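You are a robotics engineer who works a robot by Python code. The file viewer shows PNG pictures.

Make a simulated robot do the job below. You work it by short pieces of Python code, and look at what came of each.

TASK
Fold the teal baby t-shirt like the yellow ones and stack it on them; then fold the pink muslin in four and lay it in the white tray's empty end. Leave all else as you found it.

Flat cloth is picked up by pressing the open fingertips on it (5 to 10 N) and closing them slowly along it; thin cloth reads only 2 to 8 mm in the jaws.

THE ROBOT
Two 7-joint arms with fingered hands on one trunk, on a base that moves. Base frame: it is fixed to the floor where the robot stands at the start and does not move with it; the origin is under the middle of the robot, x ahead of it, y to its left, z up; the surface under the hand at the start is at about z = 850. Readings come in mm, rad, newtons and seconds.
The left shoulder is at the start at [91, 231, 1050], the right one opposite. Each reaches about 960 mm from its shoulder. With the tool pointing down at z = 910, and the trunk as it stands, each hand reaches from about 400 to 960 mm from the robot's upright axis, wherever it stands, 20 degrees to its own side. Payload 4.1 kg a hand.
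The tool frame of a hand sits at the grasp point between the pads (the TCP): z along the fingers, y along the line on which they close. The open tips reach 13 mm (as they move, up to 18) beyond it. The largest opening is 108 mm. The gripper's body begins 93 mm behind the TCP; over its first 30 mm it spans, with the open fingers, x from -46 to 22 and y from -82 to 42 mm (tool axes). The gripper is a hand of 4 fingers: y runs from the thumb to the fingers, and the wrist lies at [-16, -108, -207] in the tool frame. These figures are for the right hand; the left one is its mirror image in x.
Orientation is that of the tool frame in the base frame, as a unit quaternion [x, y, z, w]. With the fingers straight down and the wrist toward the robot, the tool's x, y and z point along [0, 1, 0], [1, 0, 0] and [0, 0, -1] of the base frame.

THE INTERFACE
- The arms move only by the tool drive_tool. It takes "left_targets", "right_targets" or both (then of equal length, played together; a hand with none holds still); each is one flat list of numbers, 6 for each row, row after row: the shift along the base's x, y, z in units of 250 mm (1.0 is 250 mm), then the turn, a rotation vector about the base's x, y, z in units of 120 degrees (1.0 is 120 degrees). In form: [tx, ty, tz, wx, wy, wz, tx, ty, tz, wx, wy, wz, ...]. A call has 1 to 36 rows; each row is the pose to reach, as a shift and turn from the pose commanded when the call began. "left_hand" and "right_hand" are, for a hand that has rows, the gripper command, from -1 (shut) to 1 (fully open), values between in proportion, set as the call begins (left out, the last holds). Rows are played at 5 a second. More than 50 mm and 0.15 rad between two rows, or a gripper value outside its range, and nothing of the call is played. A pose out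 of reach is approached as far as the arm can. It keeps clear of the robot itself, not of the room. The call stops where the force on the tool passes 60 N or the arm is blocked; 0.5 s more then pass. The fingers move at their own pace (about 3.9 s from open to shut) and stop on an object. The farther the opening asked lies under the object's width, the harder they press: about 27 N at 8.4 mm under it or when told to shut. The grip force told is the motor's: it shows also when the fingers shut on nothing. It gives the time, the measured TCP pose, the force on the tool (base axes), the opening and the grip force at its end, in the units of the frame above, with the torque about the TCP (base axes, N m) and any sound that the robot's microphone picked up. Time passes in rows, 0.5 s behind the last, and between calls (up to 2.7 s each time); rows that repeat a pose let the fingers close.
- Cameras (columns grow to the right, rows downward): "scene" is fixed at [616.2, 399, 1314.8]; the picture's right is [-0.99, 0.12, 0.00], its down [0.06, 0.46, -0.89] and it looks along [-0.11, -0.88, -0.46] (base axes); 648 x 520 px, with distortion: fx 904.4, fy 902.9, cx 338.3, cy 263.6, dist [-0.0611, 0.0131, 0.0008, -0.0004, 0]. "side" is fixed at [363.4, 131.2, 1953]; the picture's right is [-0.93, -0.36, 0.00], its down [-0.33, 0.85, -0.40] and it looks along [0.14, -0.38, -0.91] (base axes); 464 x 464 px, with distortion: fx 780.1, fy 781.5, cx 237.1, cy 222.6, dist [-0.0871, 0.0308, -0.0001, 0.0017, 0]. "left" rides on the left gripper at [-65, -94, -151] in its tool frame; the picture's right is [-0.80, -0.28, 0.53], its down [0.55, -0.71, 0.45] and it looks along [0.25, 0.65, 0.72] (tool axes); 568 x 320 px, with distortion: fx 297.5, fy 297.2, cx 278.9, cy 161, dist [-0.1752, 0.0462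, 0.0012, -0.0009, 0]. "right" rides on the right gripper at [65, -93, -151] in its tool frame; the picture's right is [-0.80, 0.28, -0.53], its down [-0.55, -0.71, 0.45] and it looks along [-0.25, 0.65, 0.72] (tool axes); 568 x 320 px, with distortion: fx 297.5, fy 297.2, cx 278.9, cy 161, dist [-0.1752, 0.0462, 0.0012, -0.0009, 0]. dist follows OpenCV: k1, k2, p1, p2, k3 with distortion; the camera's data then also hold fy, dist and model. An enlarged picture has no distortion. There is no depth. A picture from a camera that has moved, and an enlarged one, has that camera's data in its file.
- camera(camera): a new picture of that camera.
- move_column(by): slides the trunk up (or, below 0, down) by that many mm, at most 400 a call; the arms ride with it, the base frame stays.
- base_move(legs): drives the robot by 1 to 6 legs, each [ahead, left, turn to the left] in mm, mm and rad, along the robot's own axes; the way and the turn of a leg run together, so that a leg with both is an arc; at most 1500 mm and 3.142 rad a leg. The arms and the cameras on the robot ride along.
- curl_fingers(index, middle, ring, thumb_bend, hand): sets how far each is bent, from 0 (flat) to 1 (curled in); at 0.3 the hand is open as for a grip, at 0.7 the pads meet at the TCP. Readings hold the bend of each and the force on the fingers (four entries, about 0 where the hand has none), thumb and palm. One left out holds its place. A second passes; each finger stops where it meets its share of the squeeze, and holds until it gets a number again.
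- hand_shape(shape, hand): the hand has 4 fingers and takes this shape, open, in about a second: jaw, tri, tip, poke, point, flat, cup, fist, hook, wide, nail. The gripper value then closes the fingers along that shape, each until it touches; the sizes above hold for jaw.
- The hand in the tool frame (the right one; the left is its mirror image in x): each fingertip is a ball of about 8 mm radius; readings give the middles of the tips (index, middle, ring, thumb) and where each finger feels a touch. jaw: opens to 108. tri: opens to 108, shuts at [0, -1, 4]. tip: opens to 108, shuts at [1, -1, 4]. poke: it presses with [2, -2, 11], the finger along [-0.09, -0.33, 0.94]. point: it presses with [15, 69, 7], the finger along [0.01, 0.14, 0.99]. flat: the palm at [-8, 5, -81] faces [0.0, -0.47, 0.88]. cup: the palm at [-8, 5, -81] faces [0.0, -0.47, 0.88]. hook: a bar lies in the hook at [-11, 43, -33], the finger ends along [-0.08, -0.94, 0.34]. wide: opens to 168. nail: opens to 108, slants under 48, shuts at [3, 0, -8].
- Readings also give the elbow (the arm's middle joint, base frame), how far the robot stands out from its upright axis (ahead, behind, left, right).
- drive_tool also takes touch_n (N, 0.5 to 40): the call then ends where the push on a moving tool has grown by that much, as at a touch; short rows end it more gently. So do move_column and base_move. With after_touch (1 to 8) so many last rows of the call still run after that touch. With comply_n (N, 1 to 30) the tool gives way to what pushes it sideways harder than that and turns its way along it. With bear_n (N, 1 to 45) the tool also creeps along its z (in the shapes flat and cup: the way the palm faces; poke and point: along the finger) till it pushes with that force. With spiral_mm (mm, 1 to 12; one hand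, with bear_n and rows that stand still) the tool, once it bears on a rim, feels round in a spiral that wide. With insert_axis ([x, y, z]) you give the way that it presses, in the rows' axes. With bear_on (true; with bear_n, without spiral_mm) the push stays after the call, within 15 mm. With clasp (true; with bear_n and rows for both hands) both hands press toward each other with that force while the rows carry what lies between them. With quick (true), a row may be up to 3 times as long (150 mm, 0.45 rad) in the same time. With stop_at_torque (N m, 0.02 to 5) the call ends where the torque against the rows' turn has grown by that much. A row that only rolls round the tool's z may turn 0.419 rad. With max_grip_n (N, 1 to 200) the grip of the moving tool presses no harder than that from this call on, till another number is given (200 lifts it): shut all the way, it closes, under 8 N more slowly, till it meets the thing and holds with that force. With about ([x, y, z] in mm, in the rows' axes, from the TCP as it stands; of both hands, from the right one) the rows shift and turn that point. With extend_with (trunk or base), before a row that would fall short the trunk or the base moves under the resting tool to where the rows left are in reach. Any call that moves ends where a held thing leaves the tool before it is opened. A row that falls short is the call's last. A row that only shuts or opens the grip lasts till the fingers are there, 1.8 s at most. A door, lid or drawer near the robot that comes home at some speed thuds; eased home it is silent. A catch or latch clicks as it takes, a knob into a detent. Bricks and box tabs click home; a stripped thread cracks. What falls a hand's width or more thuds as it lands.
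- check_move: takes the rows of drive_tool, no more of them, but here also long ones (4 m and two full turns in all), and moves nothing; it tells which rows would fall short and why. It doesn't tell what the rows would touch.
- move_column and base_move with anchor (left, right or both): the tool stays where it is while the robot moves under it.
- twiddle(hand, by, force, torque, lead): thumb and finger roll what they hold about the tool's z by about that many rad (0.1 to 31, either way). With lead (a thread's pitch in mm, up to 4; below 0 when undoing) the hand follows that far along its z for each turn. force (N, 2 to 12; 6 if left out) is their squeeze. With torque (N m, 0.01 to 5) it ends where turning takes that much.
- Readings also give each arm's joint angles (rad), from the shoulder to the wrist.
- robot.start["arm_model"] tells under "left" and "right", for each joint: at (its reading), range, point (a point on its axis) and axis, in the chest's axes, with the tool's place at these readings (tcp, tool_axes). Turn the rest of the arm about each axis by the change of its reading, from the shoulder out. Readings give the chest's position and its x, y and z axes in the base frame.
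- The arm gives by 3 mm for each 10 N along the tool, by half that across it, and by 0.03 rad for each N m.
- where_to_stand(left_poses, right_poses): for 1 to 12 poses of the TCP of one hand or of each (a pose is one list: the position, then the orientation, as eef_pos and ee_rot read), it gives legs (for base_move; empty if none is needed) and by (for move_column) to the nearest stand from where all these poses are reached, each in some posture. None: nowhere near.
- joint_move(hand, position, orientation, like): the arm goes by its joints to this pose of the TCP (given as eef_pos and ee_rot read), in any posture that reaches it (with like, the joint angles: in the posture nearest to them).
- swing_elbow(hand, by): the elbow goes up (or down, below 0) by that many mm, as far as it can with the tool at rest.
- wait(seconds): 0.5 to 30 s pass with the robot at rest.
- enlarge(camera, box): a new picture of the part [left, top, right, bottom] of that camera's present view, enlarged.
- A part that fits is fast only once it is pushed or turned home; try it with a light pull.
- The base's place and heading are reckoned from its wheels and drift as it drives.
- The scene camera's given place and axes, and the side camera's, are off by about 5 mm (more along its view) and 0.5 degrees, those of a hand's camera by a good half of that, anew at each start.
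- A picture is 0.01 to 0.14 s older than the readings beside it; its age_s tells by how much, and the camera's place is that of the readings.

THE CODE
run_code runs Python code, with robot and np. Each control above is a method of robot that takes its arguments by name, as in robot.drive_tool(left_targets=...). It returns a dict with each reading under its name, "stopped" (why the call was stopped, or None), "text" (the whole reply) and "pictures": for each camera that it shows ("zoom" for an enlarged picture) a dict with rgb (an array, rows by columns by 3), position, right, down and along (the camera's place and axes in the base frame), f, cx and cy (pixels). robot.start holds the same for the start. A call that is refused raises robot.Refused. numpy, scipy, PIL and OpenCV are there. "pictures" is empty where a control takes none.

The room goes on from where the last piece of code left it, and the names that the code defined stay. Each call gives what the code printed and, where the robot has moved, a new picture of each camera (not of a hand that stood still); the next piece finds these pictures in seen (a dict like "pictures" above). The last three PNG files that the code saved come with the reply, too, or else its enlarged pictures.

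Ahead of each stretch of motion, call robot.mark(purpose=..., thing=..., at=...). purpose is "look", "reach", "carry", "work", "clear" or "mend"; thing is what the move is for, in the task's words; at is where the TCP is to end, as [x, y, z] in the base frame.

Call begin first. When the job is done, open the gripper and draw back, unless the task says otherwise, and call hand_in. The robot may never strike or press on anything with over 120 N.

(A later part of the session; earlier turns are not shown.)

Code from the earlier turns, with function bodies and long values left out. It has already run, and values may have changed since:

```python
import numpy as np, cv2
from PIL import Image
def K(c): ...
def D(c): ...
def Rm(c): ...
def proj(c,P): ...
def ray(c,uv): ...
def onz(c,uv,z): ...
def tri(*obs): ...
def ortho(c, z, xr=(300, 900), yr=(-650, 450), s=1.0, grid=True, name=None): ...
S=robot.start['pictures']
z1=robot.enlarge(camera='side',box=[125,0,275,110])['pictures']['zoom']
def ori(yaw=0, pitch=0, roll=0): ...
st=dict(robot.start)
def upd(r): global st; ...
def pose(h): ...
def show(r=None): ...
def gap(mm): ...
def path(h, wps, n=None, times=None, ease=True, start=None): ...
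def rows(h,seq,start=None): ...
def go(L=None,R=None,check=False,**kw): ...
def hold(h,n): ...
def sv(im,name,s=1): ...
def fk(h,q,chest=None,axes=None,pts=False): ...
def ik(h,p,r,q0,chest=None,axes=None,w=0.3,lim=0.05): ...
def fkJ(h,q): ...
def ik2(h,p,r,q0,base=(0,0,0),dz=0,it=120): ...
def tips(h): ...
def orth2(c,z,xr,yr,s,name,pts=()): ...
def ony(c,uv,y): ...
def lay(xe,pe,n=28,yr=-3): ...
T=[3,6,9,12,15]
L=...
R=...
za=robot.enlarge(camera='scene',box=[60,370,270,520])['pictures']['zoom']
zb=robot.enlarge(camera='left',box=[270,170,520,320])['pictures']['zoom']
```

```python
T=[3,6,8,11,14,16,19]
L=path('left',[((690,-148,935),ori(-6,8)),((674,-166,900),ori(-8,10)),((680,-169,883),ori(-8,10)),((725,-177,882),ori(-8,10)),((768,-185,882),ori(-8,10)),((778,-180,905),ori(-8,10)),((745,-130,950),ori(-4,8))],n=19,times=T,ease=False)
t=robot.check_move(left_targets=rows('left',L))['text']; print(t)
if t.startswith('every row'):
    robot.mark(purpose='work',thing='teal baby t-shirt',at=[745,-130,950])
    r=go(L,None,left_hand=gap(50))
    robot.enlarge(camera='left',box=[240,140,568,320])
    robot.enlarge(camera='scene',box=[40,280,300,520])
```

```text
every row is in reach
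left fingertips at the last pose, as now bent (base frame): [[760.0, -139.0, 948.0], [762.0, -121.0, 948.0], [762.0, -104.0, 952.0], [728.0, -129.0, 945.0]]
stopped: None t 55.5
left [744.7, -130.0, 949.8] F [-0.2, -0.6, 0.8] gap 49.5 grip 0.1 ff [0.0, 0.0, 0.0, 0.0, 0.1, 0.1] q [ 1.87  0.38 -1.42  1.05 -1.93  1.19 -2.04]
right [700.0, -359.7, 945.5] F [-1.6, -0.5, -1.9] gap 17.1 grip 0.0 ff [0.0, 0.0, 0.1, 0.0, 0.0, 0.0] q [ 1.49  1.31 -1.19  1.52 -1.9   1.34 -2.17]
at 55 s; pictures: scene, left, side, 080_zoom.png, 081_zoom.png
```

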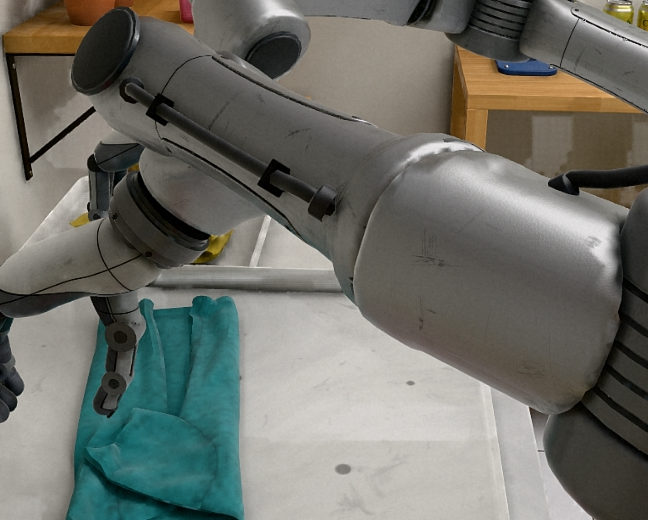

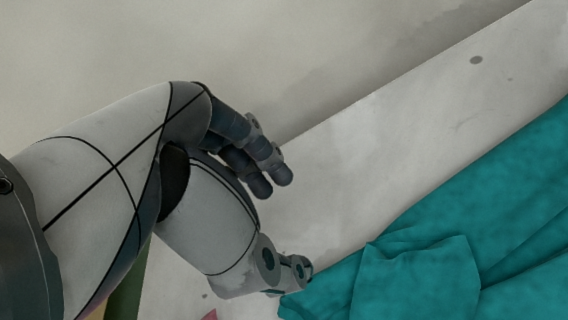

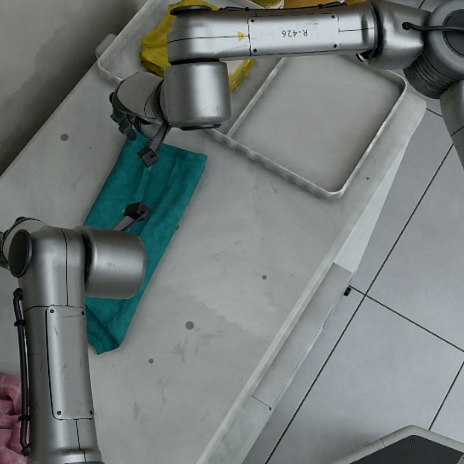

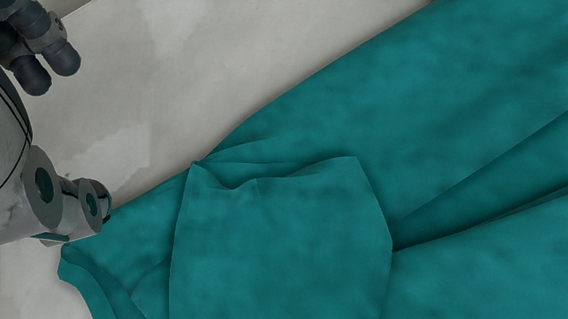

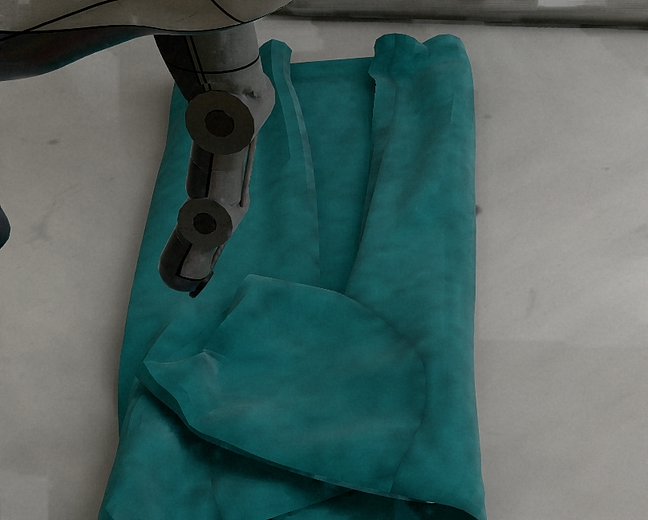

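```python
n=20
L=path('left',[((660,40,1000),ori(0,5)),((575,170,1015),ori(0,5))],n=14)
L=L+[L[-1]]*(n-14)
R=path('right',[((696,-300,950),ori(-42)),((688,-160,935),ori(-78)),((686,-93,898),ori(-90))],n=n,times=[8,15,20])
t=robot.check_move(left_targets=rows('left',L),right_targets=rows('right',R))['text']; print(t)
if t.startswith('every row'):
    robot.mark(purpose='reach',thing='teal baby t-shirt',at=[686,-93,898])
    r=go(L,R,right_hand=gap(58))
```

```text
every row is in reach
left fingertips at the last pose, as now bent (base frame): [[608.0, 162.0, 1014.0], [608.0, 180.0, 1014.0], [608.0, 197.0, 1018.0], [542.0, 173.0, 1009.0]]
right fingertips at the last pose, as now bent (base frame): [[695.0, -109.0, 894.0], [676.0, -109.0, 894.0], [659.0, -110.0, 898.0], [686.0, -76.0, 895.0]]
stopped: None t 60.6
left [574.8, 170.0, 1015.1] F [0.1, 1.5, 0.4] gap 49.5 grip 0.2 ff [0.1, 0.0, 0.0, 0.1, 0.0, 0.0] q [ 1.87  1.27 -1.35  1.98 -1.75  1.34 -1.97]
right [685.6, -93.4, 897.3] F [0.0, 0.2, -0.7] gap 56.4 grip 0.1 ff [0.0, 0.1, 0.0, 0.0, 0.0, 0.0] q [ 1.91  0.48 -1.83  0.99 -1.44  1.84 -0.84]
at 61 s; pictures: scene, right, left, side
```

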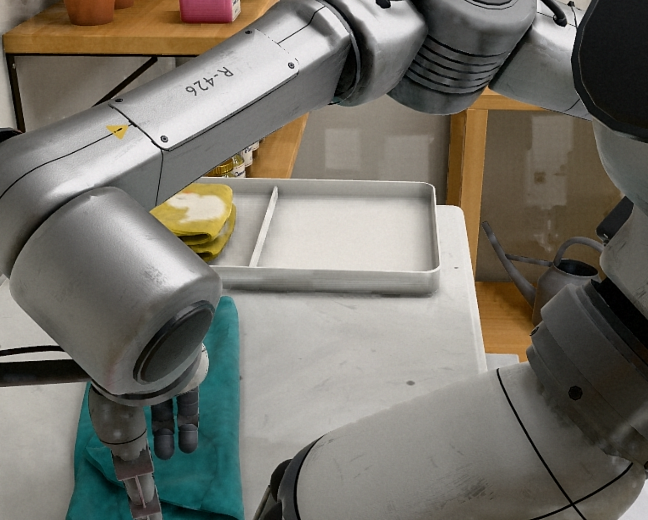

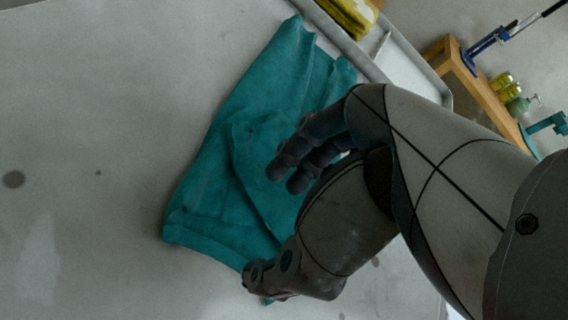

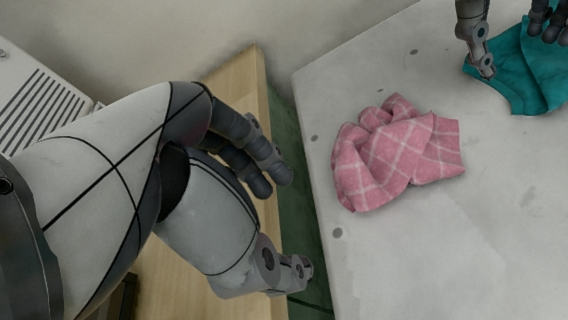

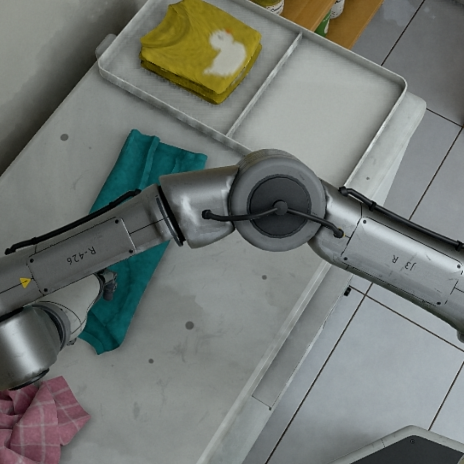

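```python
P=tips('right'); print(np.round(P))
zr=robot.enlarge(camera='right',box=[140,0,400,320])['pictures']['zoom']
orth2(zr,857,(580,800),(-440,-20),2.5,'a.png',P)
zs=robot.enlarge(camera='side',box=[20,120,260,360])['pictures']['zoom']
orth2(zs,857,(580,800),(-440,-20),2.5,'b.png',P)
zm=robot.enlarge(camera='left',box=[310,80,490,220])['pictures']['zoom']; sv(zm['rgb'],'c.png',2)
zm_side=robot.enlarge(camera='side',box=[0,360,104,464])['pictures']['zoom']
mus_left0=seen['left']
```

```text
[[ 695. -131.  892.]
 [ 675. -131.  894.]
 [ 659. -131.  898.]
 [ 681.  -57.  894.]]
at 61 s; pictures: a.png, b.png, c.png
```

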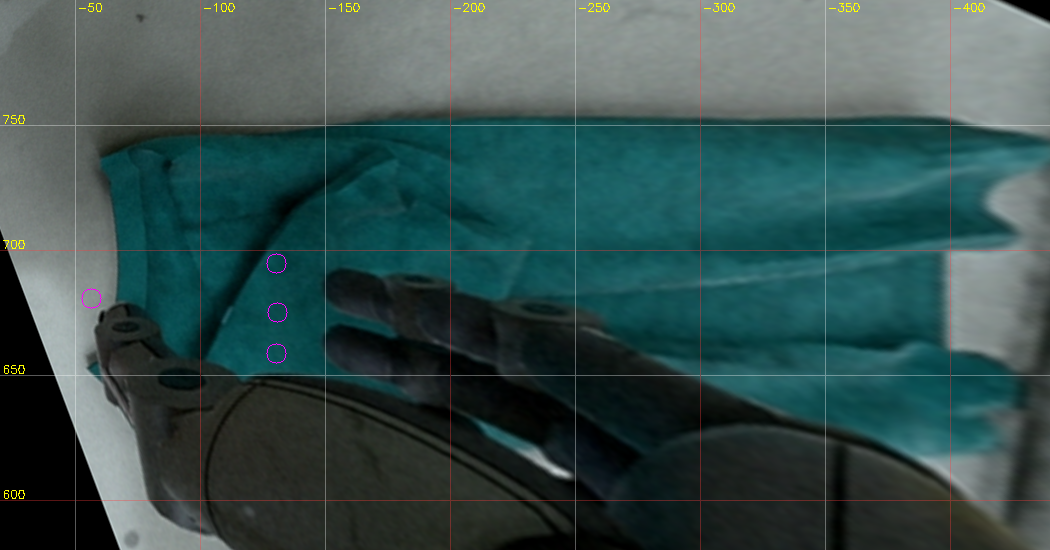

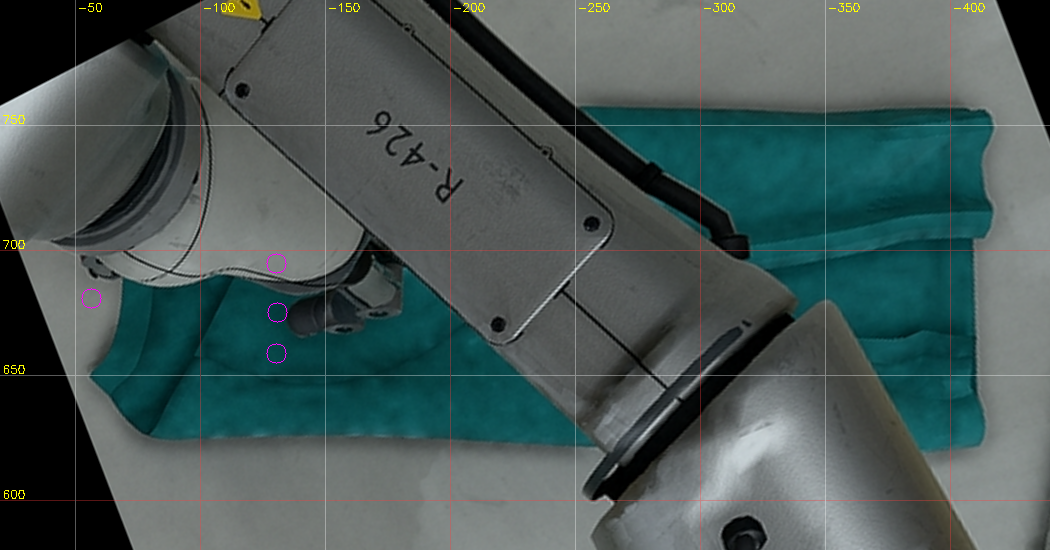

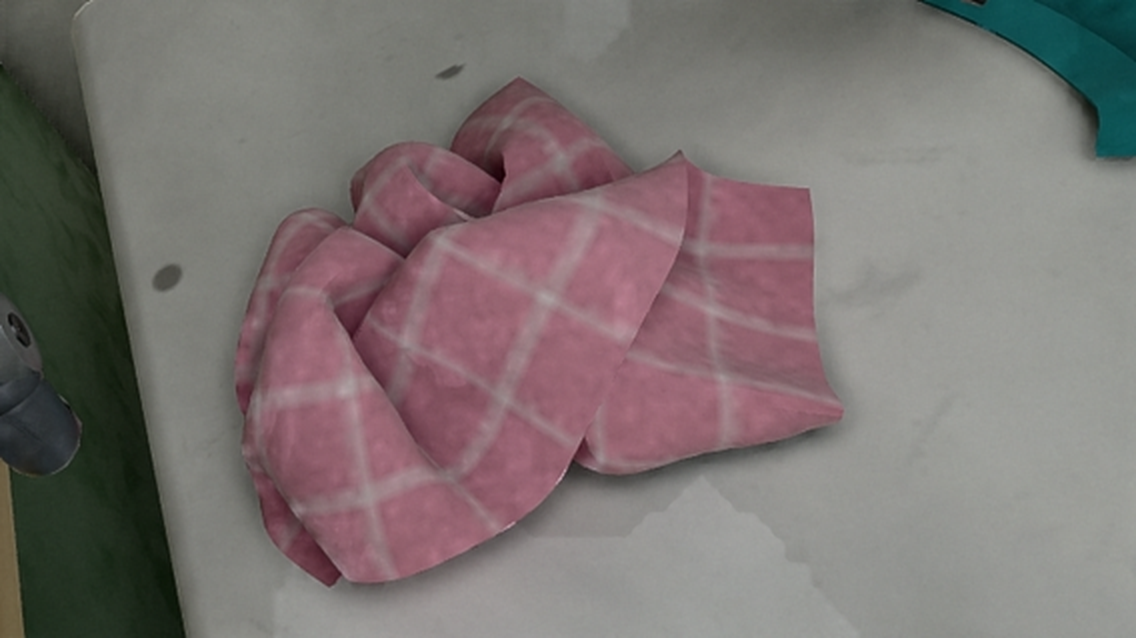

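```python
robot.mark(purpose='reach',thing='teal baby t-shirt',at=[688,-96,864])
R=[(np.array(p),ori(-90)) for p in[(687,-95,888)]+[(688,-96,879)]*7]
r=go(None,R,bear_n=7)
robot.mark(purpose='work',thing='teal baby t-shirt',at=[688,-116,864])
pr,rr=pose('right')
u=[.2,.4,.6,.8,1,1,1,1,1,1]
r=go(None,[(pr+np.array([0,-20,0])*k,rr) for k in u],bear_n=7,right_hand=-1)
print(st['right_fingertips'])
robot.enlarge(camera='right',box=[140,60,400,320])
robot.enlarge(camera='left',box=[430,0,568,130])
```

```text
stopped: None t 62.6
left [574.5, 170.3, 1015.2] F [0.1, 1.3, 0.1] gap 49.5 grip 0.1 ff [0.0, 0.0, 0.0, 0.1, 0.1, 0.0] q [ 1.87  1.27 -1.35  1.98 -1.75  1.34 -1.97]
right [688.1, -95.5, 867.1] F [-0.6, -0.8, 5.0] gap 57.6 grip 0.0 ff [0.0, 0.0, 0.0, 0.0, 0.0, 0.0] q [ 1.87  0.47 -1.83  1.   -1.46  1.8  -0.81]
stopped: None t 65.1
left [574.1, 170.1, 1015.5] F [0.2, 1.4, 0.0] gap 49.5 grip 0.1 ff [0.1, 0.1, 0.0, 0.1, 0.1, 0.0] q [ 1.87  1.27 -1.35  1.98 -1.75  1.34 -1.97]
right [688.4, -116.3, 866.7] F [-0.6, -1.4, 7.8] gap 0.0 grip 0.0 ff [0.0, 0.0, 0.0, 0.0, 0.1, 0.0] q [ 1.87  0.52 -1.84  1.04 -1.47  1.78 -0.81]
[[9.0, 4.7, 4.9], [-10.3, 4.4, 3.2], [-27.0, 0.3, -0.6], [-0.2, -12.5, 4.2]]
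at 66 s; pictures: scene, right, side, 092_zoom.png, 093_zoom.png
```

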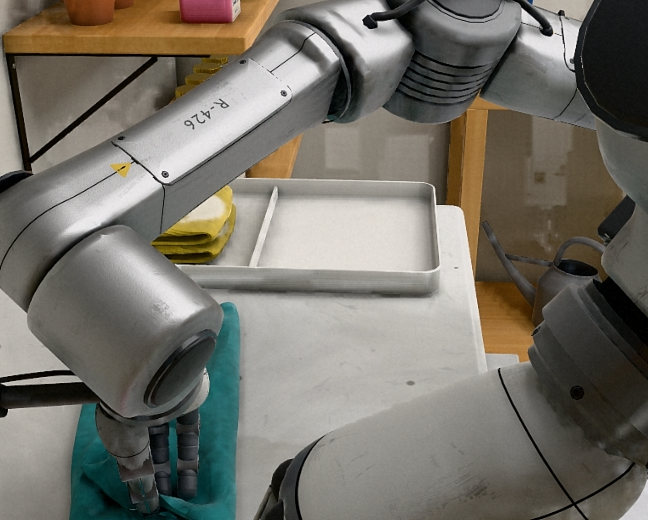

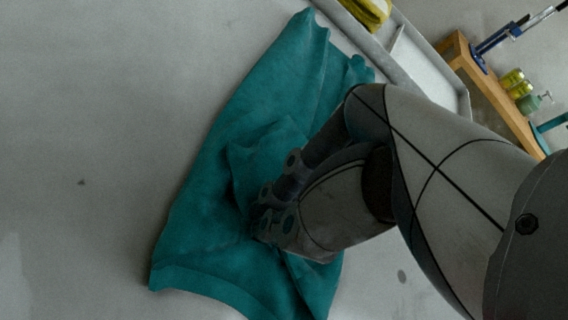

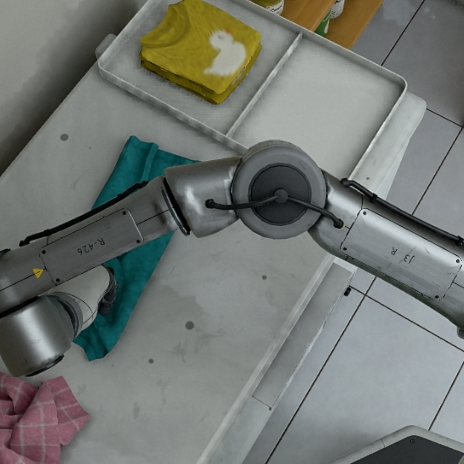

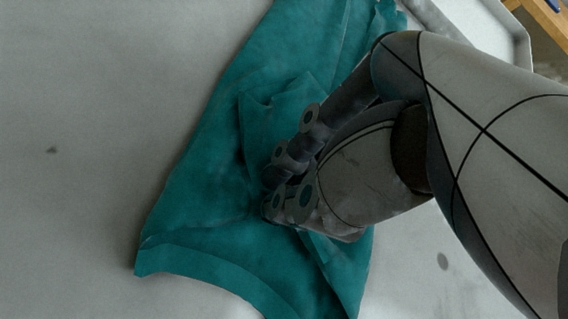

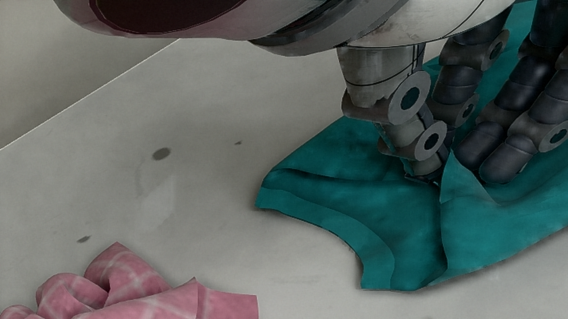

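```python
P=tips('right'); print(np.round(P))
zr=robot.enlarge(camera='right',box=[140,0,400,320])['pictures']['zoom']
orth2(zr,855,(580,800),(-440,-20),2.5,'a.png',P)
zl=robot.enlarge(camera='left',box=[430,0,568,130])['pictures']['zoom']
orth2(zl,855,(580,800),(-200,-20),3,'b.png',P);
```

```text
[[ 697. -121.  862.]
 [ 678. -121.  863.]
 [ 661. -117.  867.]
 [ 688. -104.  862.]]
at 66 s; pictures: a.png, b.png
```

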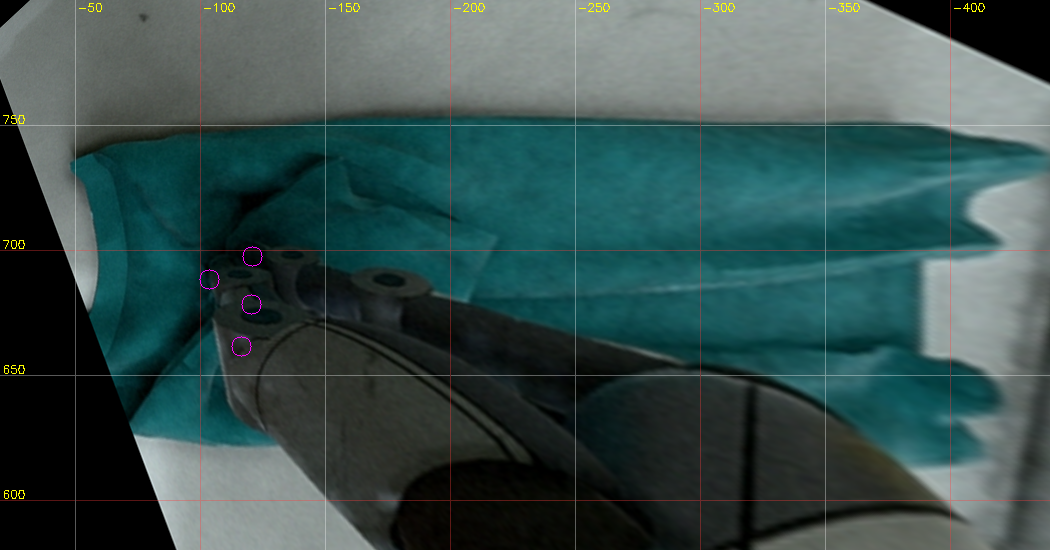

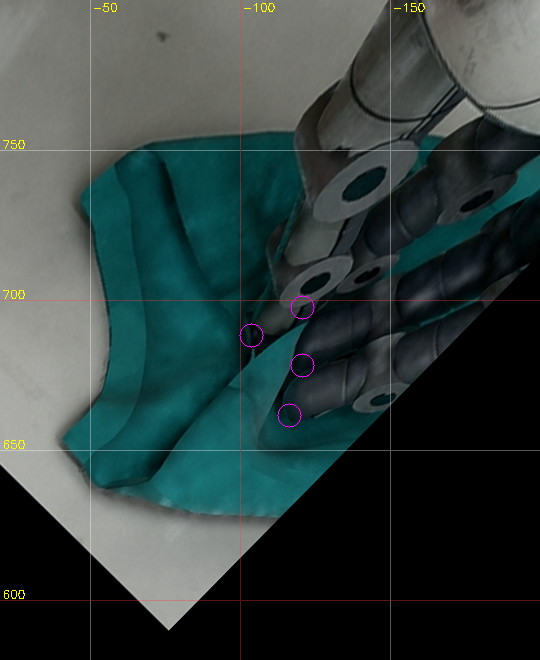

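```python
robot.mark(purpose='mend',thing='teal baby t-shirt',at=[688,-95,866])
R=[(np.array(p),ori(-90,a)) for p,a in[((688,-113,871),0),((688,-109,876),0),((688,-104,879),1),((688,-100,880),3),((688,-97,879),5),((688,-95,875),6.5),((688,-95,872),6.5)]]
r=go(None,R,right_hand=gap(43))
r=go(None,hold('right',5),bear_n=8)
print(np.round(tips('right'),1))
robot.enlarge(camera='left',box=[430,0,568,130])
```

```text
stopped: None t 68.0
left [574.8, 170.1, 1015.1] F [-1.3, 0.4, 0.0] gap 49.5 grip 0.1 ff [0.0, 0.0, 0.0, 0.1, 0.0, 0.1] q [ 1.87  1.27 -1.35  1.98 -1.75  1.34 -1.97]
right [688.2, -94.6, 868.3] F [-2.1, -1.6, -1.3] gap 44.4 grip 0.0 ff [0.0, 0.0, 0.0, 0.0, 0.1, 0.0] q [ 1.91  0.39 -1.94  0.94 -1.43  1.83 -0.82]
stopped: None t 69.3
left [574.1, 170.5, 1015.3] F [-1.2, 0.9, 0.7] gap 49.5 grip 0.1 ff [0.0, 0.1, 0.0, 0.0, 0.0, 0.1] q [ 1.87  1.27 -1.35  1.98 -1.75  1.34 -1.97]
right [688.0, -94.5, 865.7] F [-2.3, -0.2, 9.8] gap 41.7 grip 0.1 ff [0.0, 0.0, 0.0, 0.1, 8.1, 0.1] q [ 1.9   0.39 -1.93  0.95 -1.43  1.82 -0.82]
[[ 696.5 -123.4  864.3]
 [ 678.3 -123.9  864.7]
 [ 660.  -123.5  867.8]
 [ 686.9  -66.2  859.7]]
at 69 s; pictures: scene, right, side, 099_zoom.png
```

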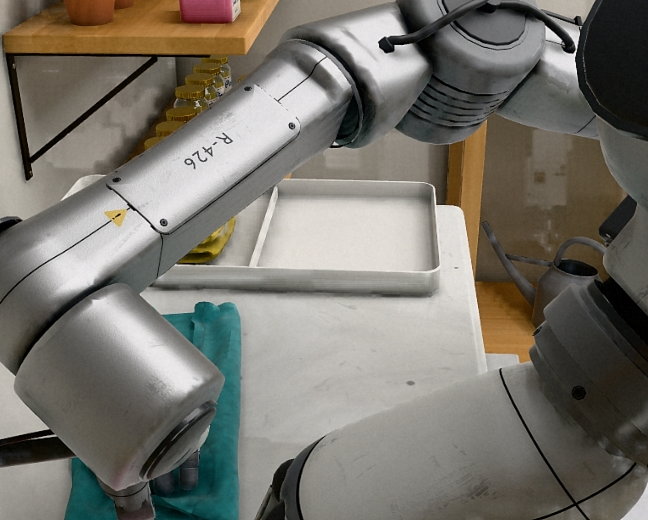

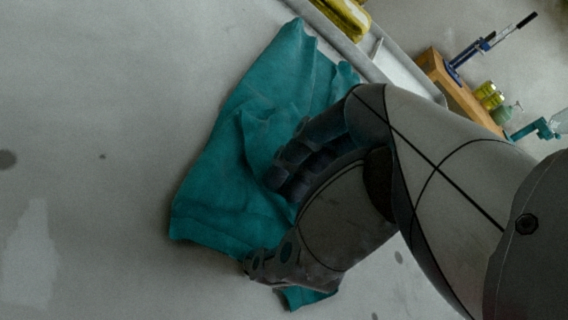

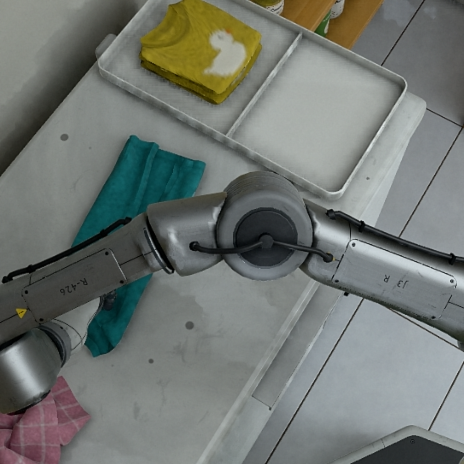

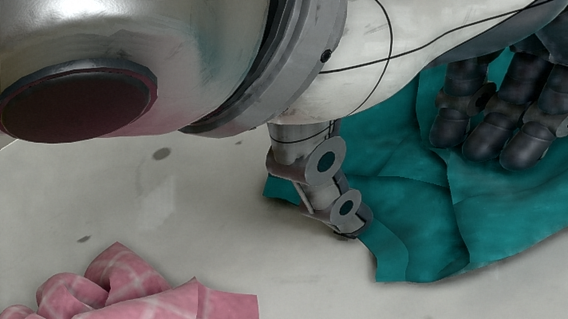

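```python
robot.mark(purpose='work',thing='teal baby t-shirt',at=[688,-112,865])
pr,rr=pose('right')
R=[(pr+np.array([0,-18*k,0]),ori(-90,a)) for k,a in[(.2,6.5),(.45,7),(.7,8.5),(.9,10.5),(1,12),(1,12),(1,12),(1,12),(1,12),(1,12)]]
r=go(None,R,bear_n=7,right_hand=-1)
print(np.round(tips('right'),1))
robot.enlarge(camera='right',box=[140,60,400,320])
robot.enlarge(camera='left',box=[430,0,568,130])
```

```text
stopped: None t 71.8
left [574.1, 170.3, 1015.4] F [-1.2, 0.2, -0.1] gap 49.5 grip 0.0 ff [0.1, 0.1, 0.0, 0.0, 0.0, 0.0] q [ 1.87  1.27 -1.35  1.98 -1.75  1.34 -1.97]
right [687.6, -112.7, 866.4] F [-2.5, 0.0, 6.1] gap 0.0 grip 27.3 ff [0.1, 0.1, 0.0, 0.1, 0.4, 0.1] q [ 1.91  0.36 -1.99  0.93 -1.48  1.87 -0.84]
[[ 696.1 -115.6  863.5]
 [ 681.2 -120.4  861.3]
 [ 659.7 -113.3  866.4]
 [ 687.1 -102.5  859.8]]
at 72 s; pictures: scene, right, side, 102_zoom.png, 103_zoom.png
```

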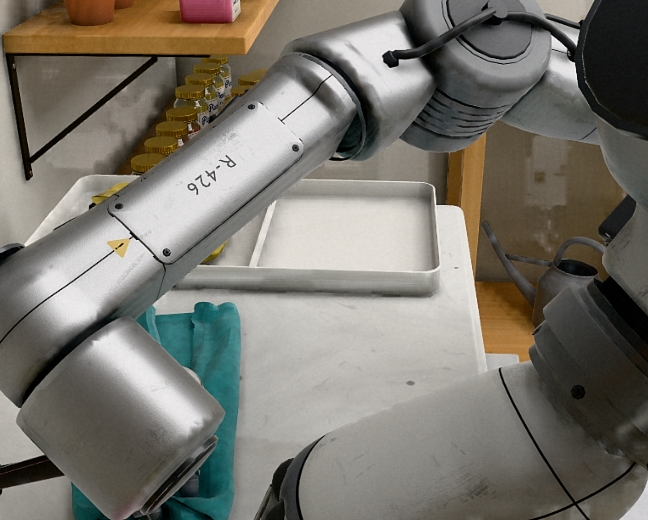

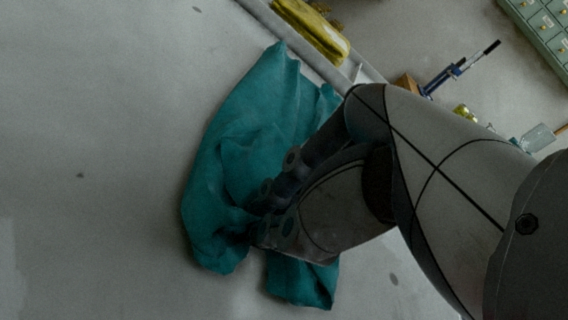

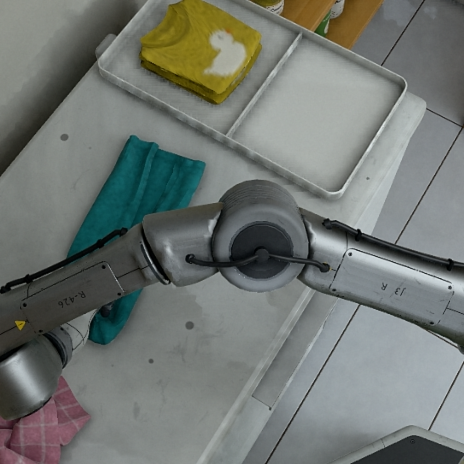

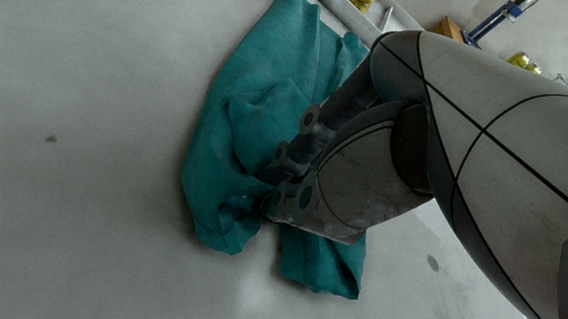

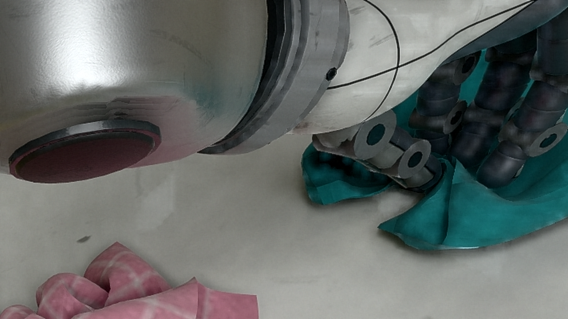

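```python
W=[(-122,905,8),(-148,945,0),(-195,972,-12),(-250,974,-24),(-305,944,-36),(-342,895,-44)]
R=path('right',[((687,y,z),ori(-90,p)) for y,z,p in W],n=20)
t=robot.check_move(right_targets=rows('right',R))['text']; print(t)
if t.startswith('every row'):
    robot.mark(purpose='work',thing='teal baby t-shirt',at=[687,-342,895])
    r=go(None,R)
    zs=robot.enlarge(camera='side',box=[60,100,260,300])['pictures']['zoom']
    zc=robot.enlarge(camera='scene',box=[40,230,300,430])['pictures']['zoom']
```

```text
every row is in reach
right fingertips at the last pose, as now bent (base frame): [[696.0, -341.0, 887.0], [681.0, -343.0, 882.0], [659.0, -343.0, 890.0], [687.0, -332.0, 896.0]]
stopped: None t 77.2
left [574.7, 168.8, 1015.3] F [0.5, 0.7, 1.1] gap 49.5 grip 0.1 ff [0.0, 0.1, 0.0, 0.0, 0.1, 0.1] q [ 1.87  1.27 -1.35  1.98 -1.75  1.34 -1.97]
right [687.8, -342.4, 891.1] F [2.0, -2.8, 0.6] gap 0.0 grip 26.7 ff [0.0, 0.1, 0.0, 0.0, 0.0, 0.0] q [ 1.64  1.22 -1.72  1.14 -1.08  1.41 -1.4 ]
at 77 s; pictures: scene, right, side, 107_zoom.png, 108_zoom.png
```

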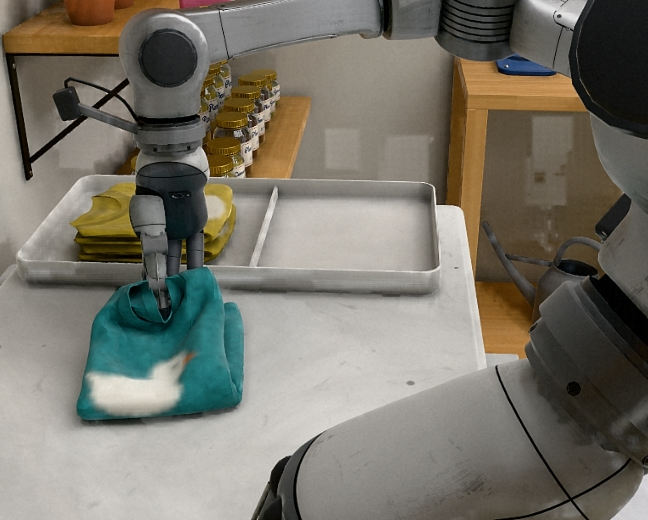

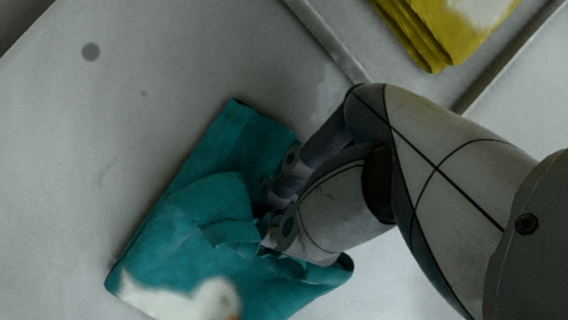

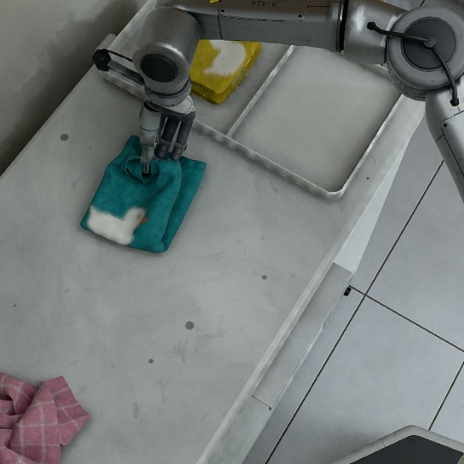

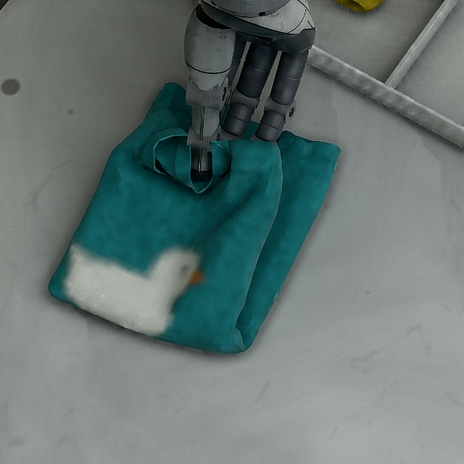

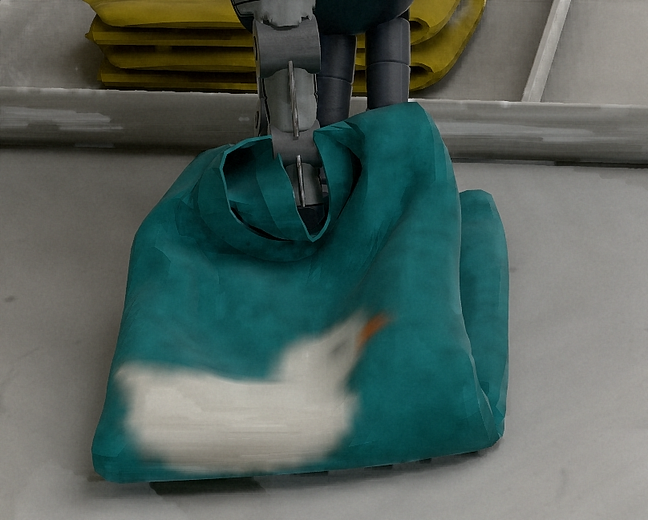

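```python
P=tips('right')
a=orth2(zs,862,(590,790),(-420,-190),3,None,P); b=orth2(seen['right'],862,(590,790),(-420,-190),3,None,P)
Image.fromarray(np.hstack([a,b])).save('a.png')
zr=robot.enlarge(camera='right',box=[90,80,370,320])['pictures']['zoom']; sv(zr['rgb'],'b.png',1.8)
for n,a,b in[('fold far',(50,290),(95,470)),('fold near',(243,350),(500,440)),('beak',(197,277),(374,325)),('neck front',(197,192),(312,241)),('near shoulder',(275,142),(418,103))]:
    p,e=tri((zs,a),(zc,b)); print(n,np.round(p),np.round(e,1))
```

```text
fold far [ 758. -231.  857.] [1.6 1.6]
fold near [ 622. -239.  851.] [1.6 1.6]
beak [ 663. -264.  885.] [0.9 0.9]
neck front [ 687. -320.  888.] [1.2 1.2]
near shoulder [ 645. -357.  923.] [0. 0.]
at 77 s; pictures: a.png, b.png
```

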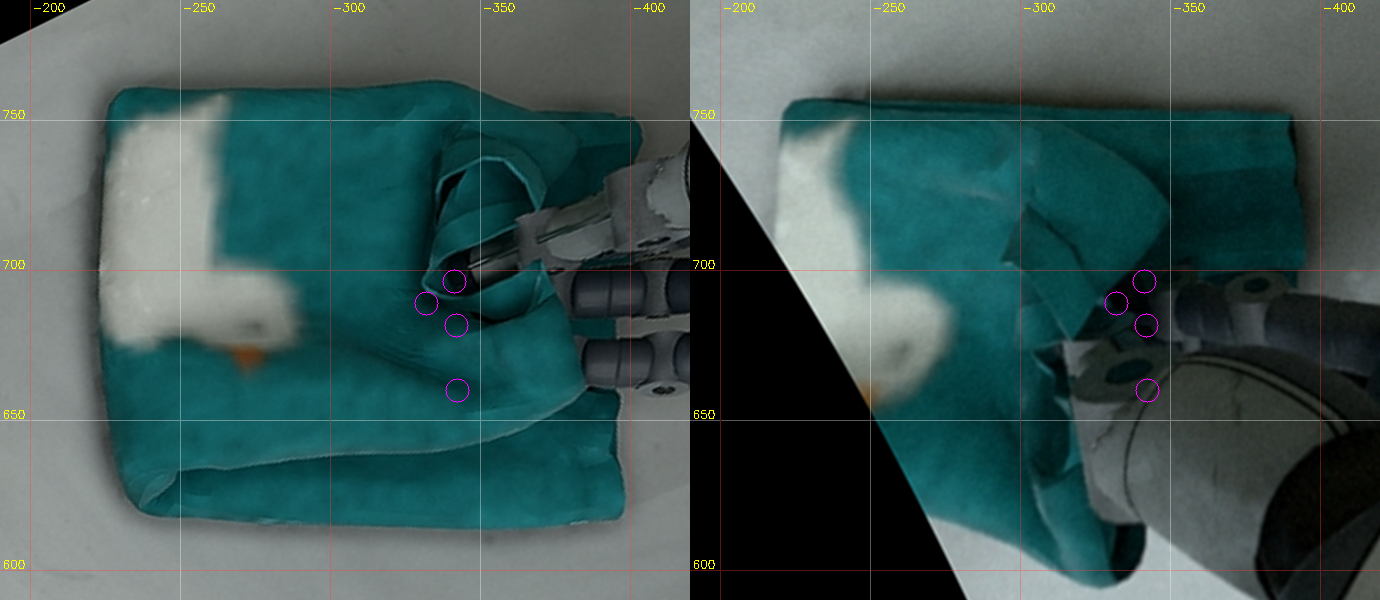

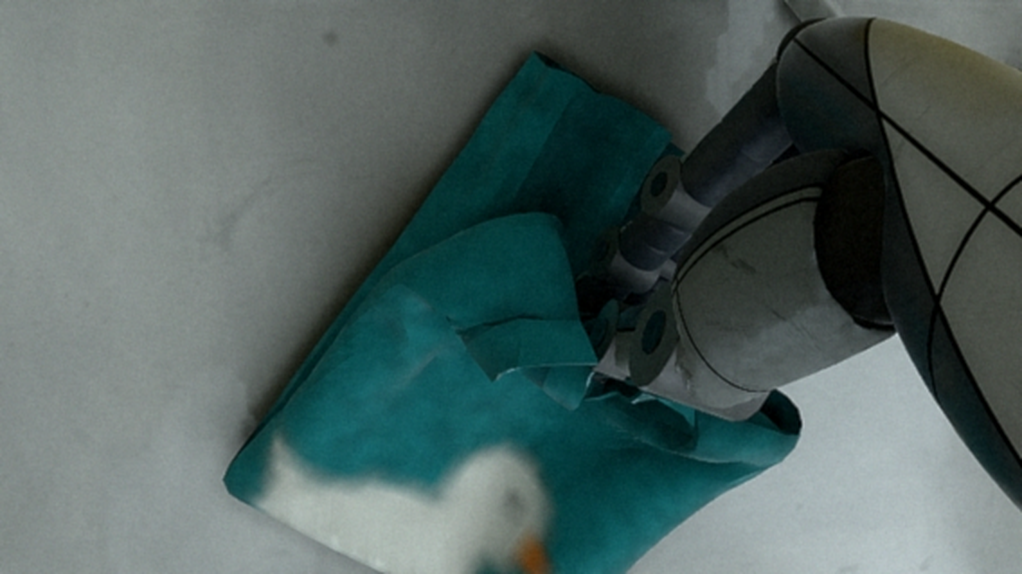

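```python
robot.mark(purpose='work',thing='teal baby t-shirt',at=[686,-366,889])
r=go(None,path('right',[((686,-366,889),ori(-90,-44))],n=4))
robot.mark(purpose='clear',thing='teal baby t-shirt',at=[688,-320,965])
W=[(-370,890,-42),(-383,887,-35),(-400,882,-26),(-416,882,-21),(-424,905,-15),(-390,950,-6),(-320,965,0)]
R=path('right',[((686,y,z),ori(-90,p)) for y,z,p in W],n=19,times=[3,5.5,8,10,12.5,15.5,19],ease=False)
r=go(None,R,right_hand=gap(20))
zs=robot.enlarge(camera='side',box=[60,100,260,300])['pictures']['zoom']
zc=robot.enlarge(camera='scene',box=[40,230,300,430])['pictures']['zoom']
zr=robot.enlarge(camera='right',box=[120,100,370,320])['pictures']['zoom']
```

```text
stopped: None t 78.6
left [574.7, 168.6, 1015.4] F [-0.1, 1.4, 0.9] gap 49.5 grip 0.1 ff [0.0, 0.0, 0.1, 0.0, 0.0, 0.1] q [ 1.87  1.27 -1.35  1.98 -1.75  1.34 -1.97]
right [685.8, -366.1, 888.8] F [0.5, -0.9, -0.2] gap 0.0 grip 26.9 ff [0.0, 0.1, 0.0, 0.1, 0.0, 0.0] q [ 1.62  1.24 -1.72  1.1  -1.07  1.43 -1.46]
stopped: None t 83.6
left [574.7, 169.4, 1015.3] F [-0.4, 0.3, 0.5] gap 49.5 grip 0.1 ff [0.0, 0.0, 0.1, 0.0, 0.0, 0.1] q [ 1.87  1.27 -1.35  1.98 -1.75  1.34 -1.97]
right [686.6, -319.9, 965.4] F [-0.4, -1.6, -1.2] gap 21.0 grip 0.1 ff [0.0, 0.0, 0.0, 0.0, 0.0, 0.0] q [ 1.98  0.94 -1.92  1.19 -1.54  1.77 -1.11]
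at 84 s; pictures: scene, right, side, 113_zoom.png, 114_zoom.png, 115_zoom.png
```

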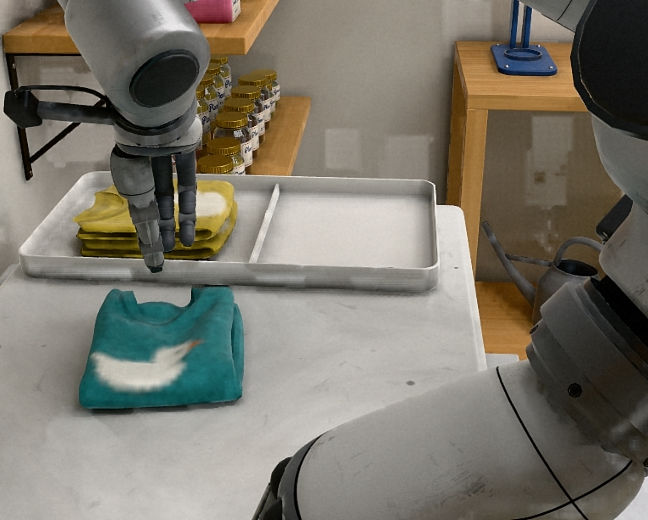

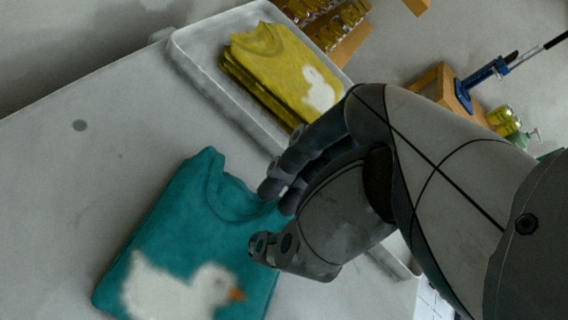

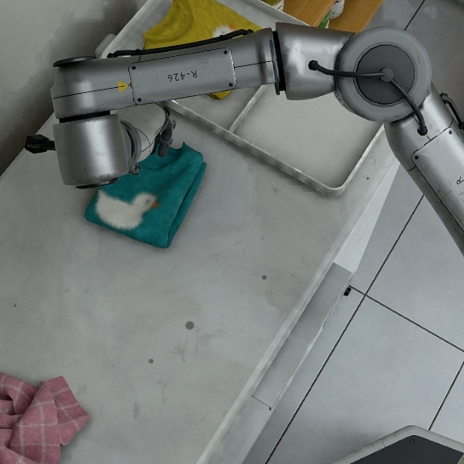

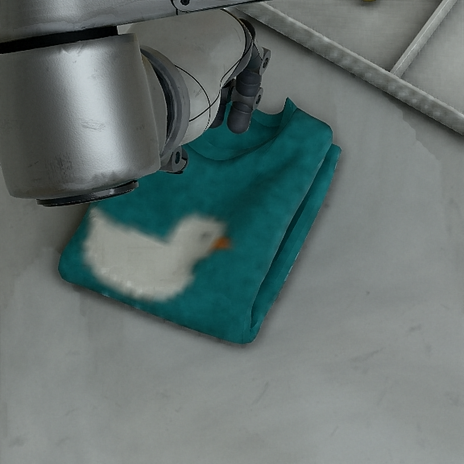

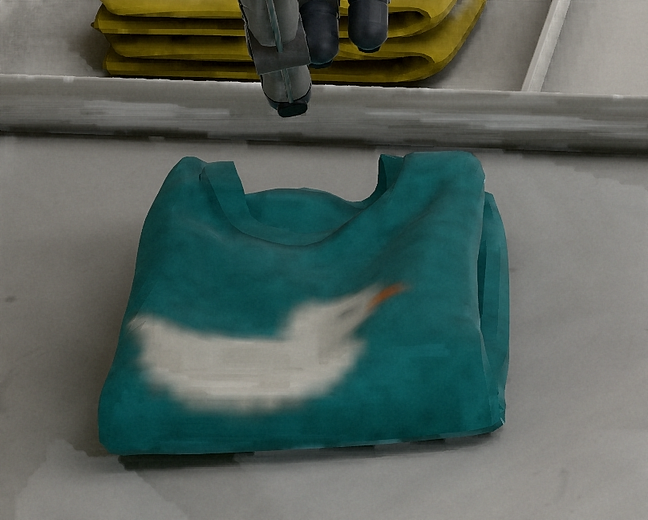

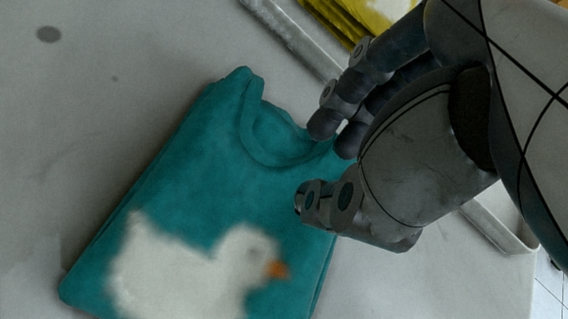

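```python
a=orth2(zs,868,(590,790),(-430,-200),3,None); b=orth2(zr,868,(590,790),(-430,-200),3,None)
Image.fromarray(np.hstack([a,b])).save('a.png')
a=ortho(S['side'],868,(330,900),(-750,-380),1.4); b=ortho(seen['side'],868,(330,900),(-750,-380),1.4)
Image.fromarray(np.hstack([a,b])).save('b.png')
zy=robot.enlarge(camera='right',box=[200,0,360,140])['pictures']['zoom']
a=ortho(zy,884,(580,860),(-740,-480),2.2); b=ortho(z1,884,(580,860),(-740,-480),2.2)
Image.fromarray(np.hstack([a,b])).save('c.png')
for n,a,b in[('beak',(222,243),(388,293)),('near shoulder',(330,128),(478,158)),('neck near',(290,100),(382,155))]:
    p,e=tri((zs,a),(zc,b)); print(n,np.round(p),np.round(e,1))
print('beak',tri((zr,(278,270)),(zc,(388,293)),(zs,(222,243))))
print('tail',tri((zr,(135,211)),(zc,(135,322)),(zs,(95,210))))
print('far neck',tri((zr,(263,78)),(zc,(233,162))))
```

```text
beak [ 659. -295.  879.] [1. 1.]
near shoulder [ 626. -403.  872.] [1.8 1.8]
neck near [ 663. -416.  868.] [0.3 0.3]
beak (array([ 658.79304184, -292.61106702,  880.2903742 ]), [1.3497359582504487, 0.9091891901338789, 1.9574308463626193])
tail (array([ 747.08262447, -285.38184349,  879.89499246]), [0.9485913973895644, 0.8840263388669898, 1.6998732377430923])
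far neck (array([ 722.56728992, -410.20404868,  872.84024995]), [0.058295812247778286, 0.05829581224805207])
at 84 s; pictures: a.png, b.png, c.png
```

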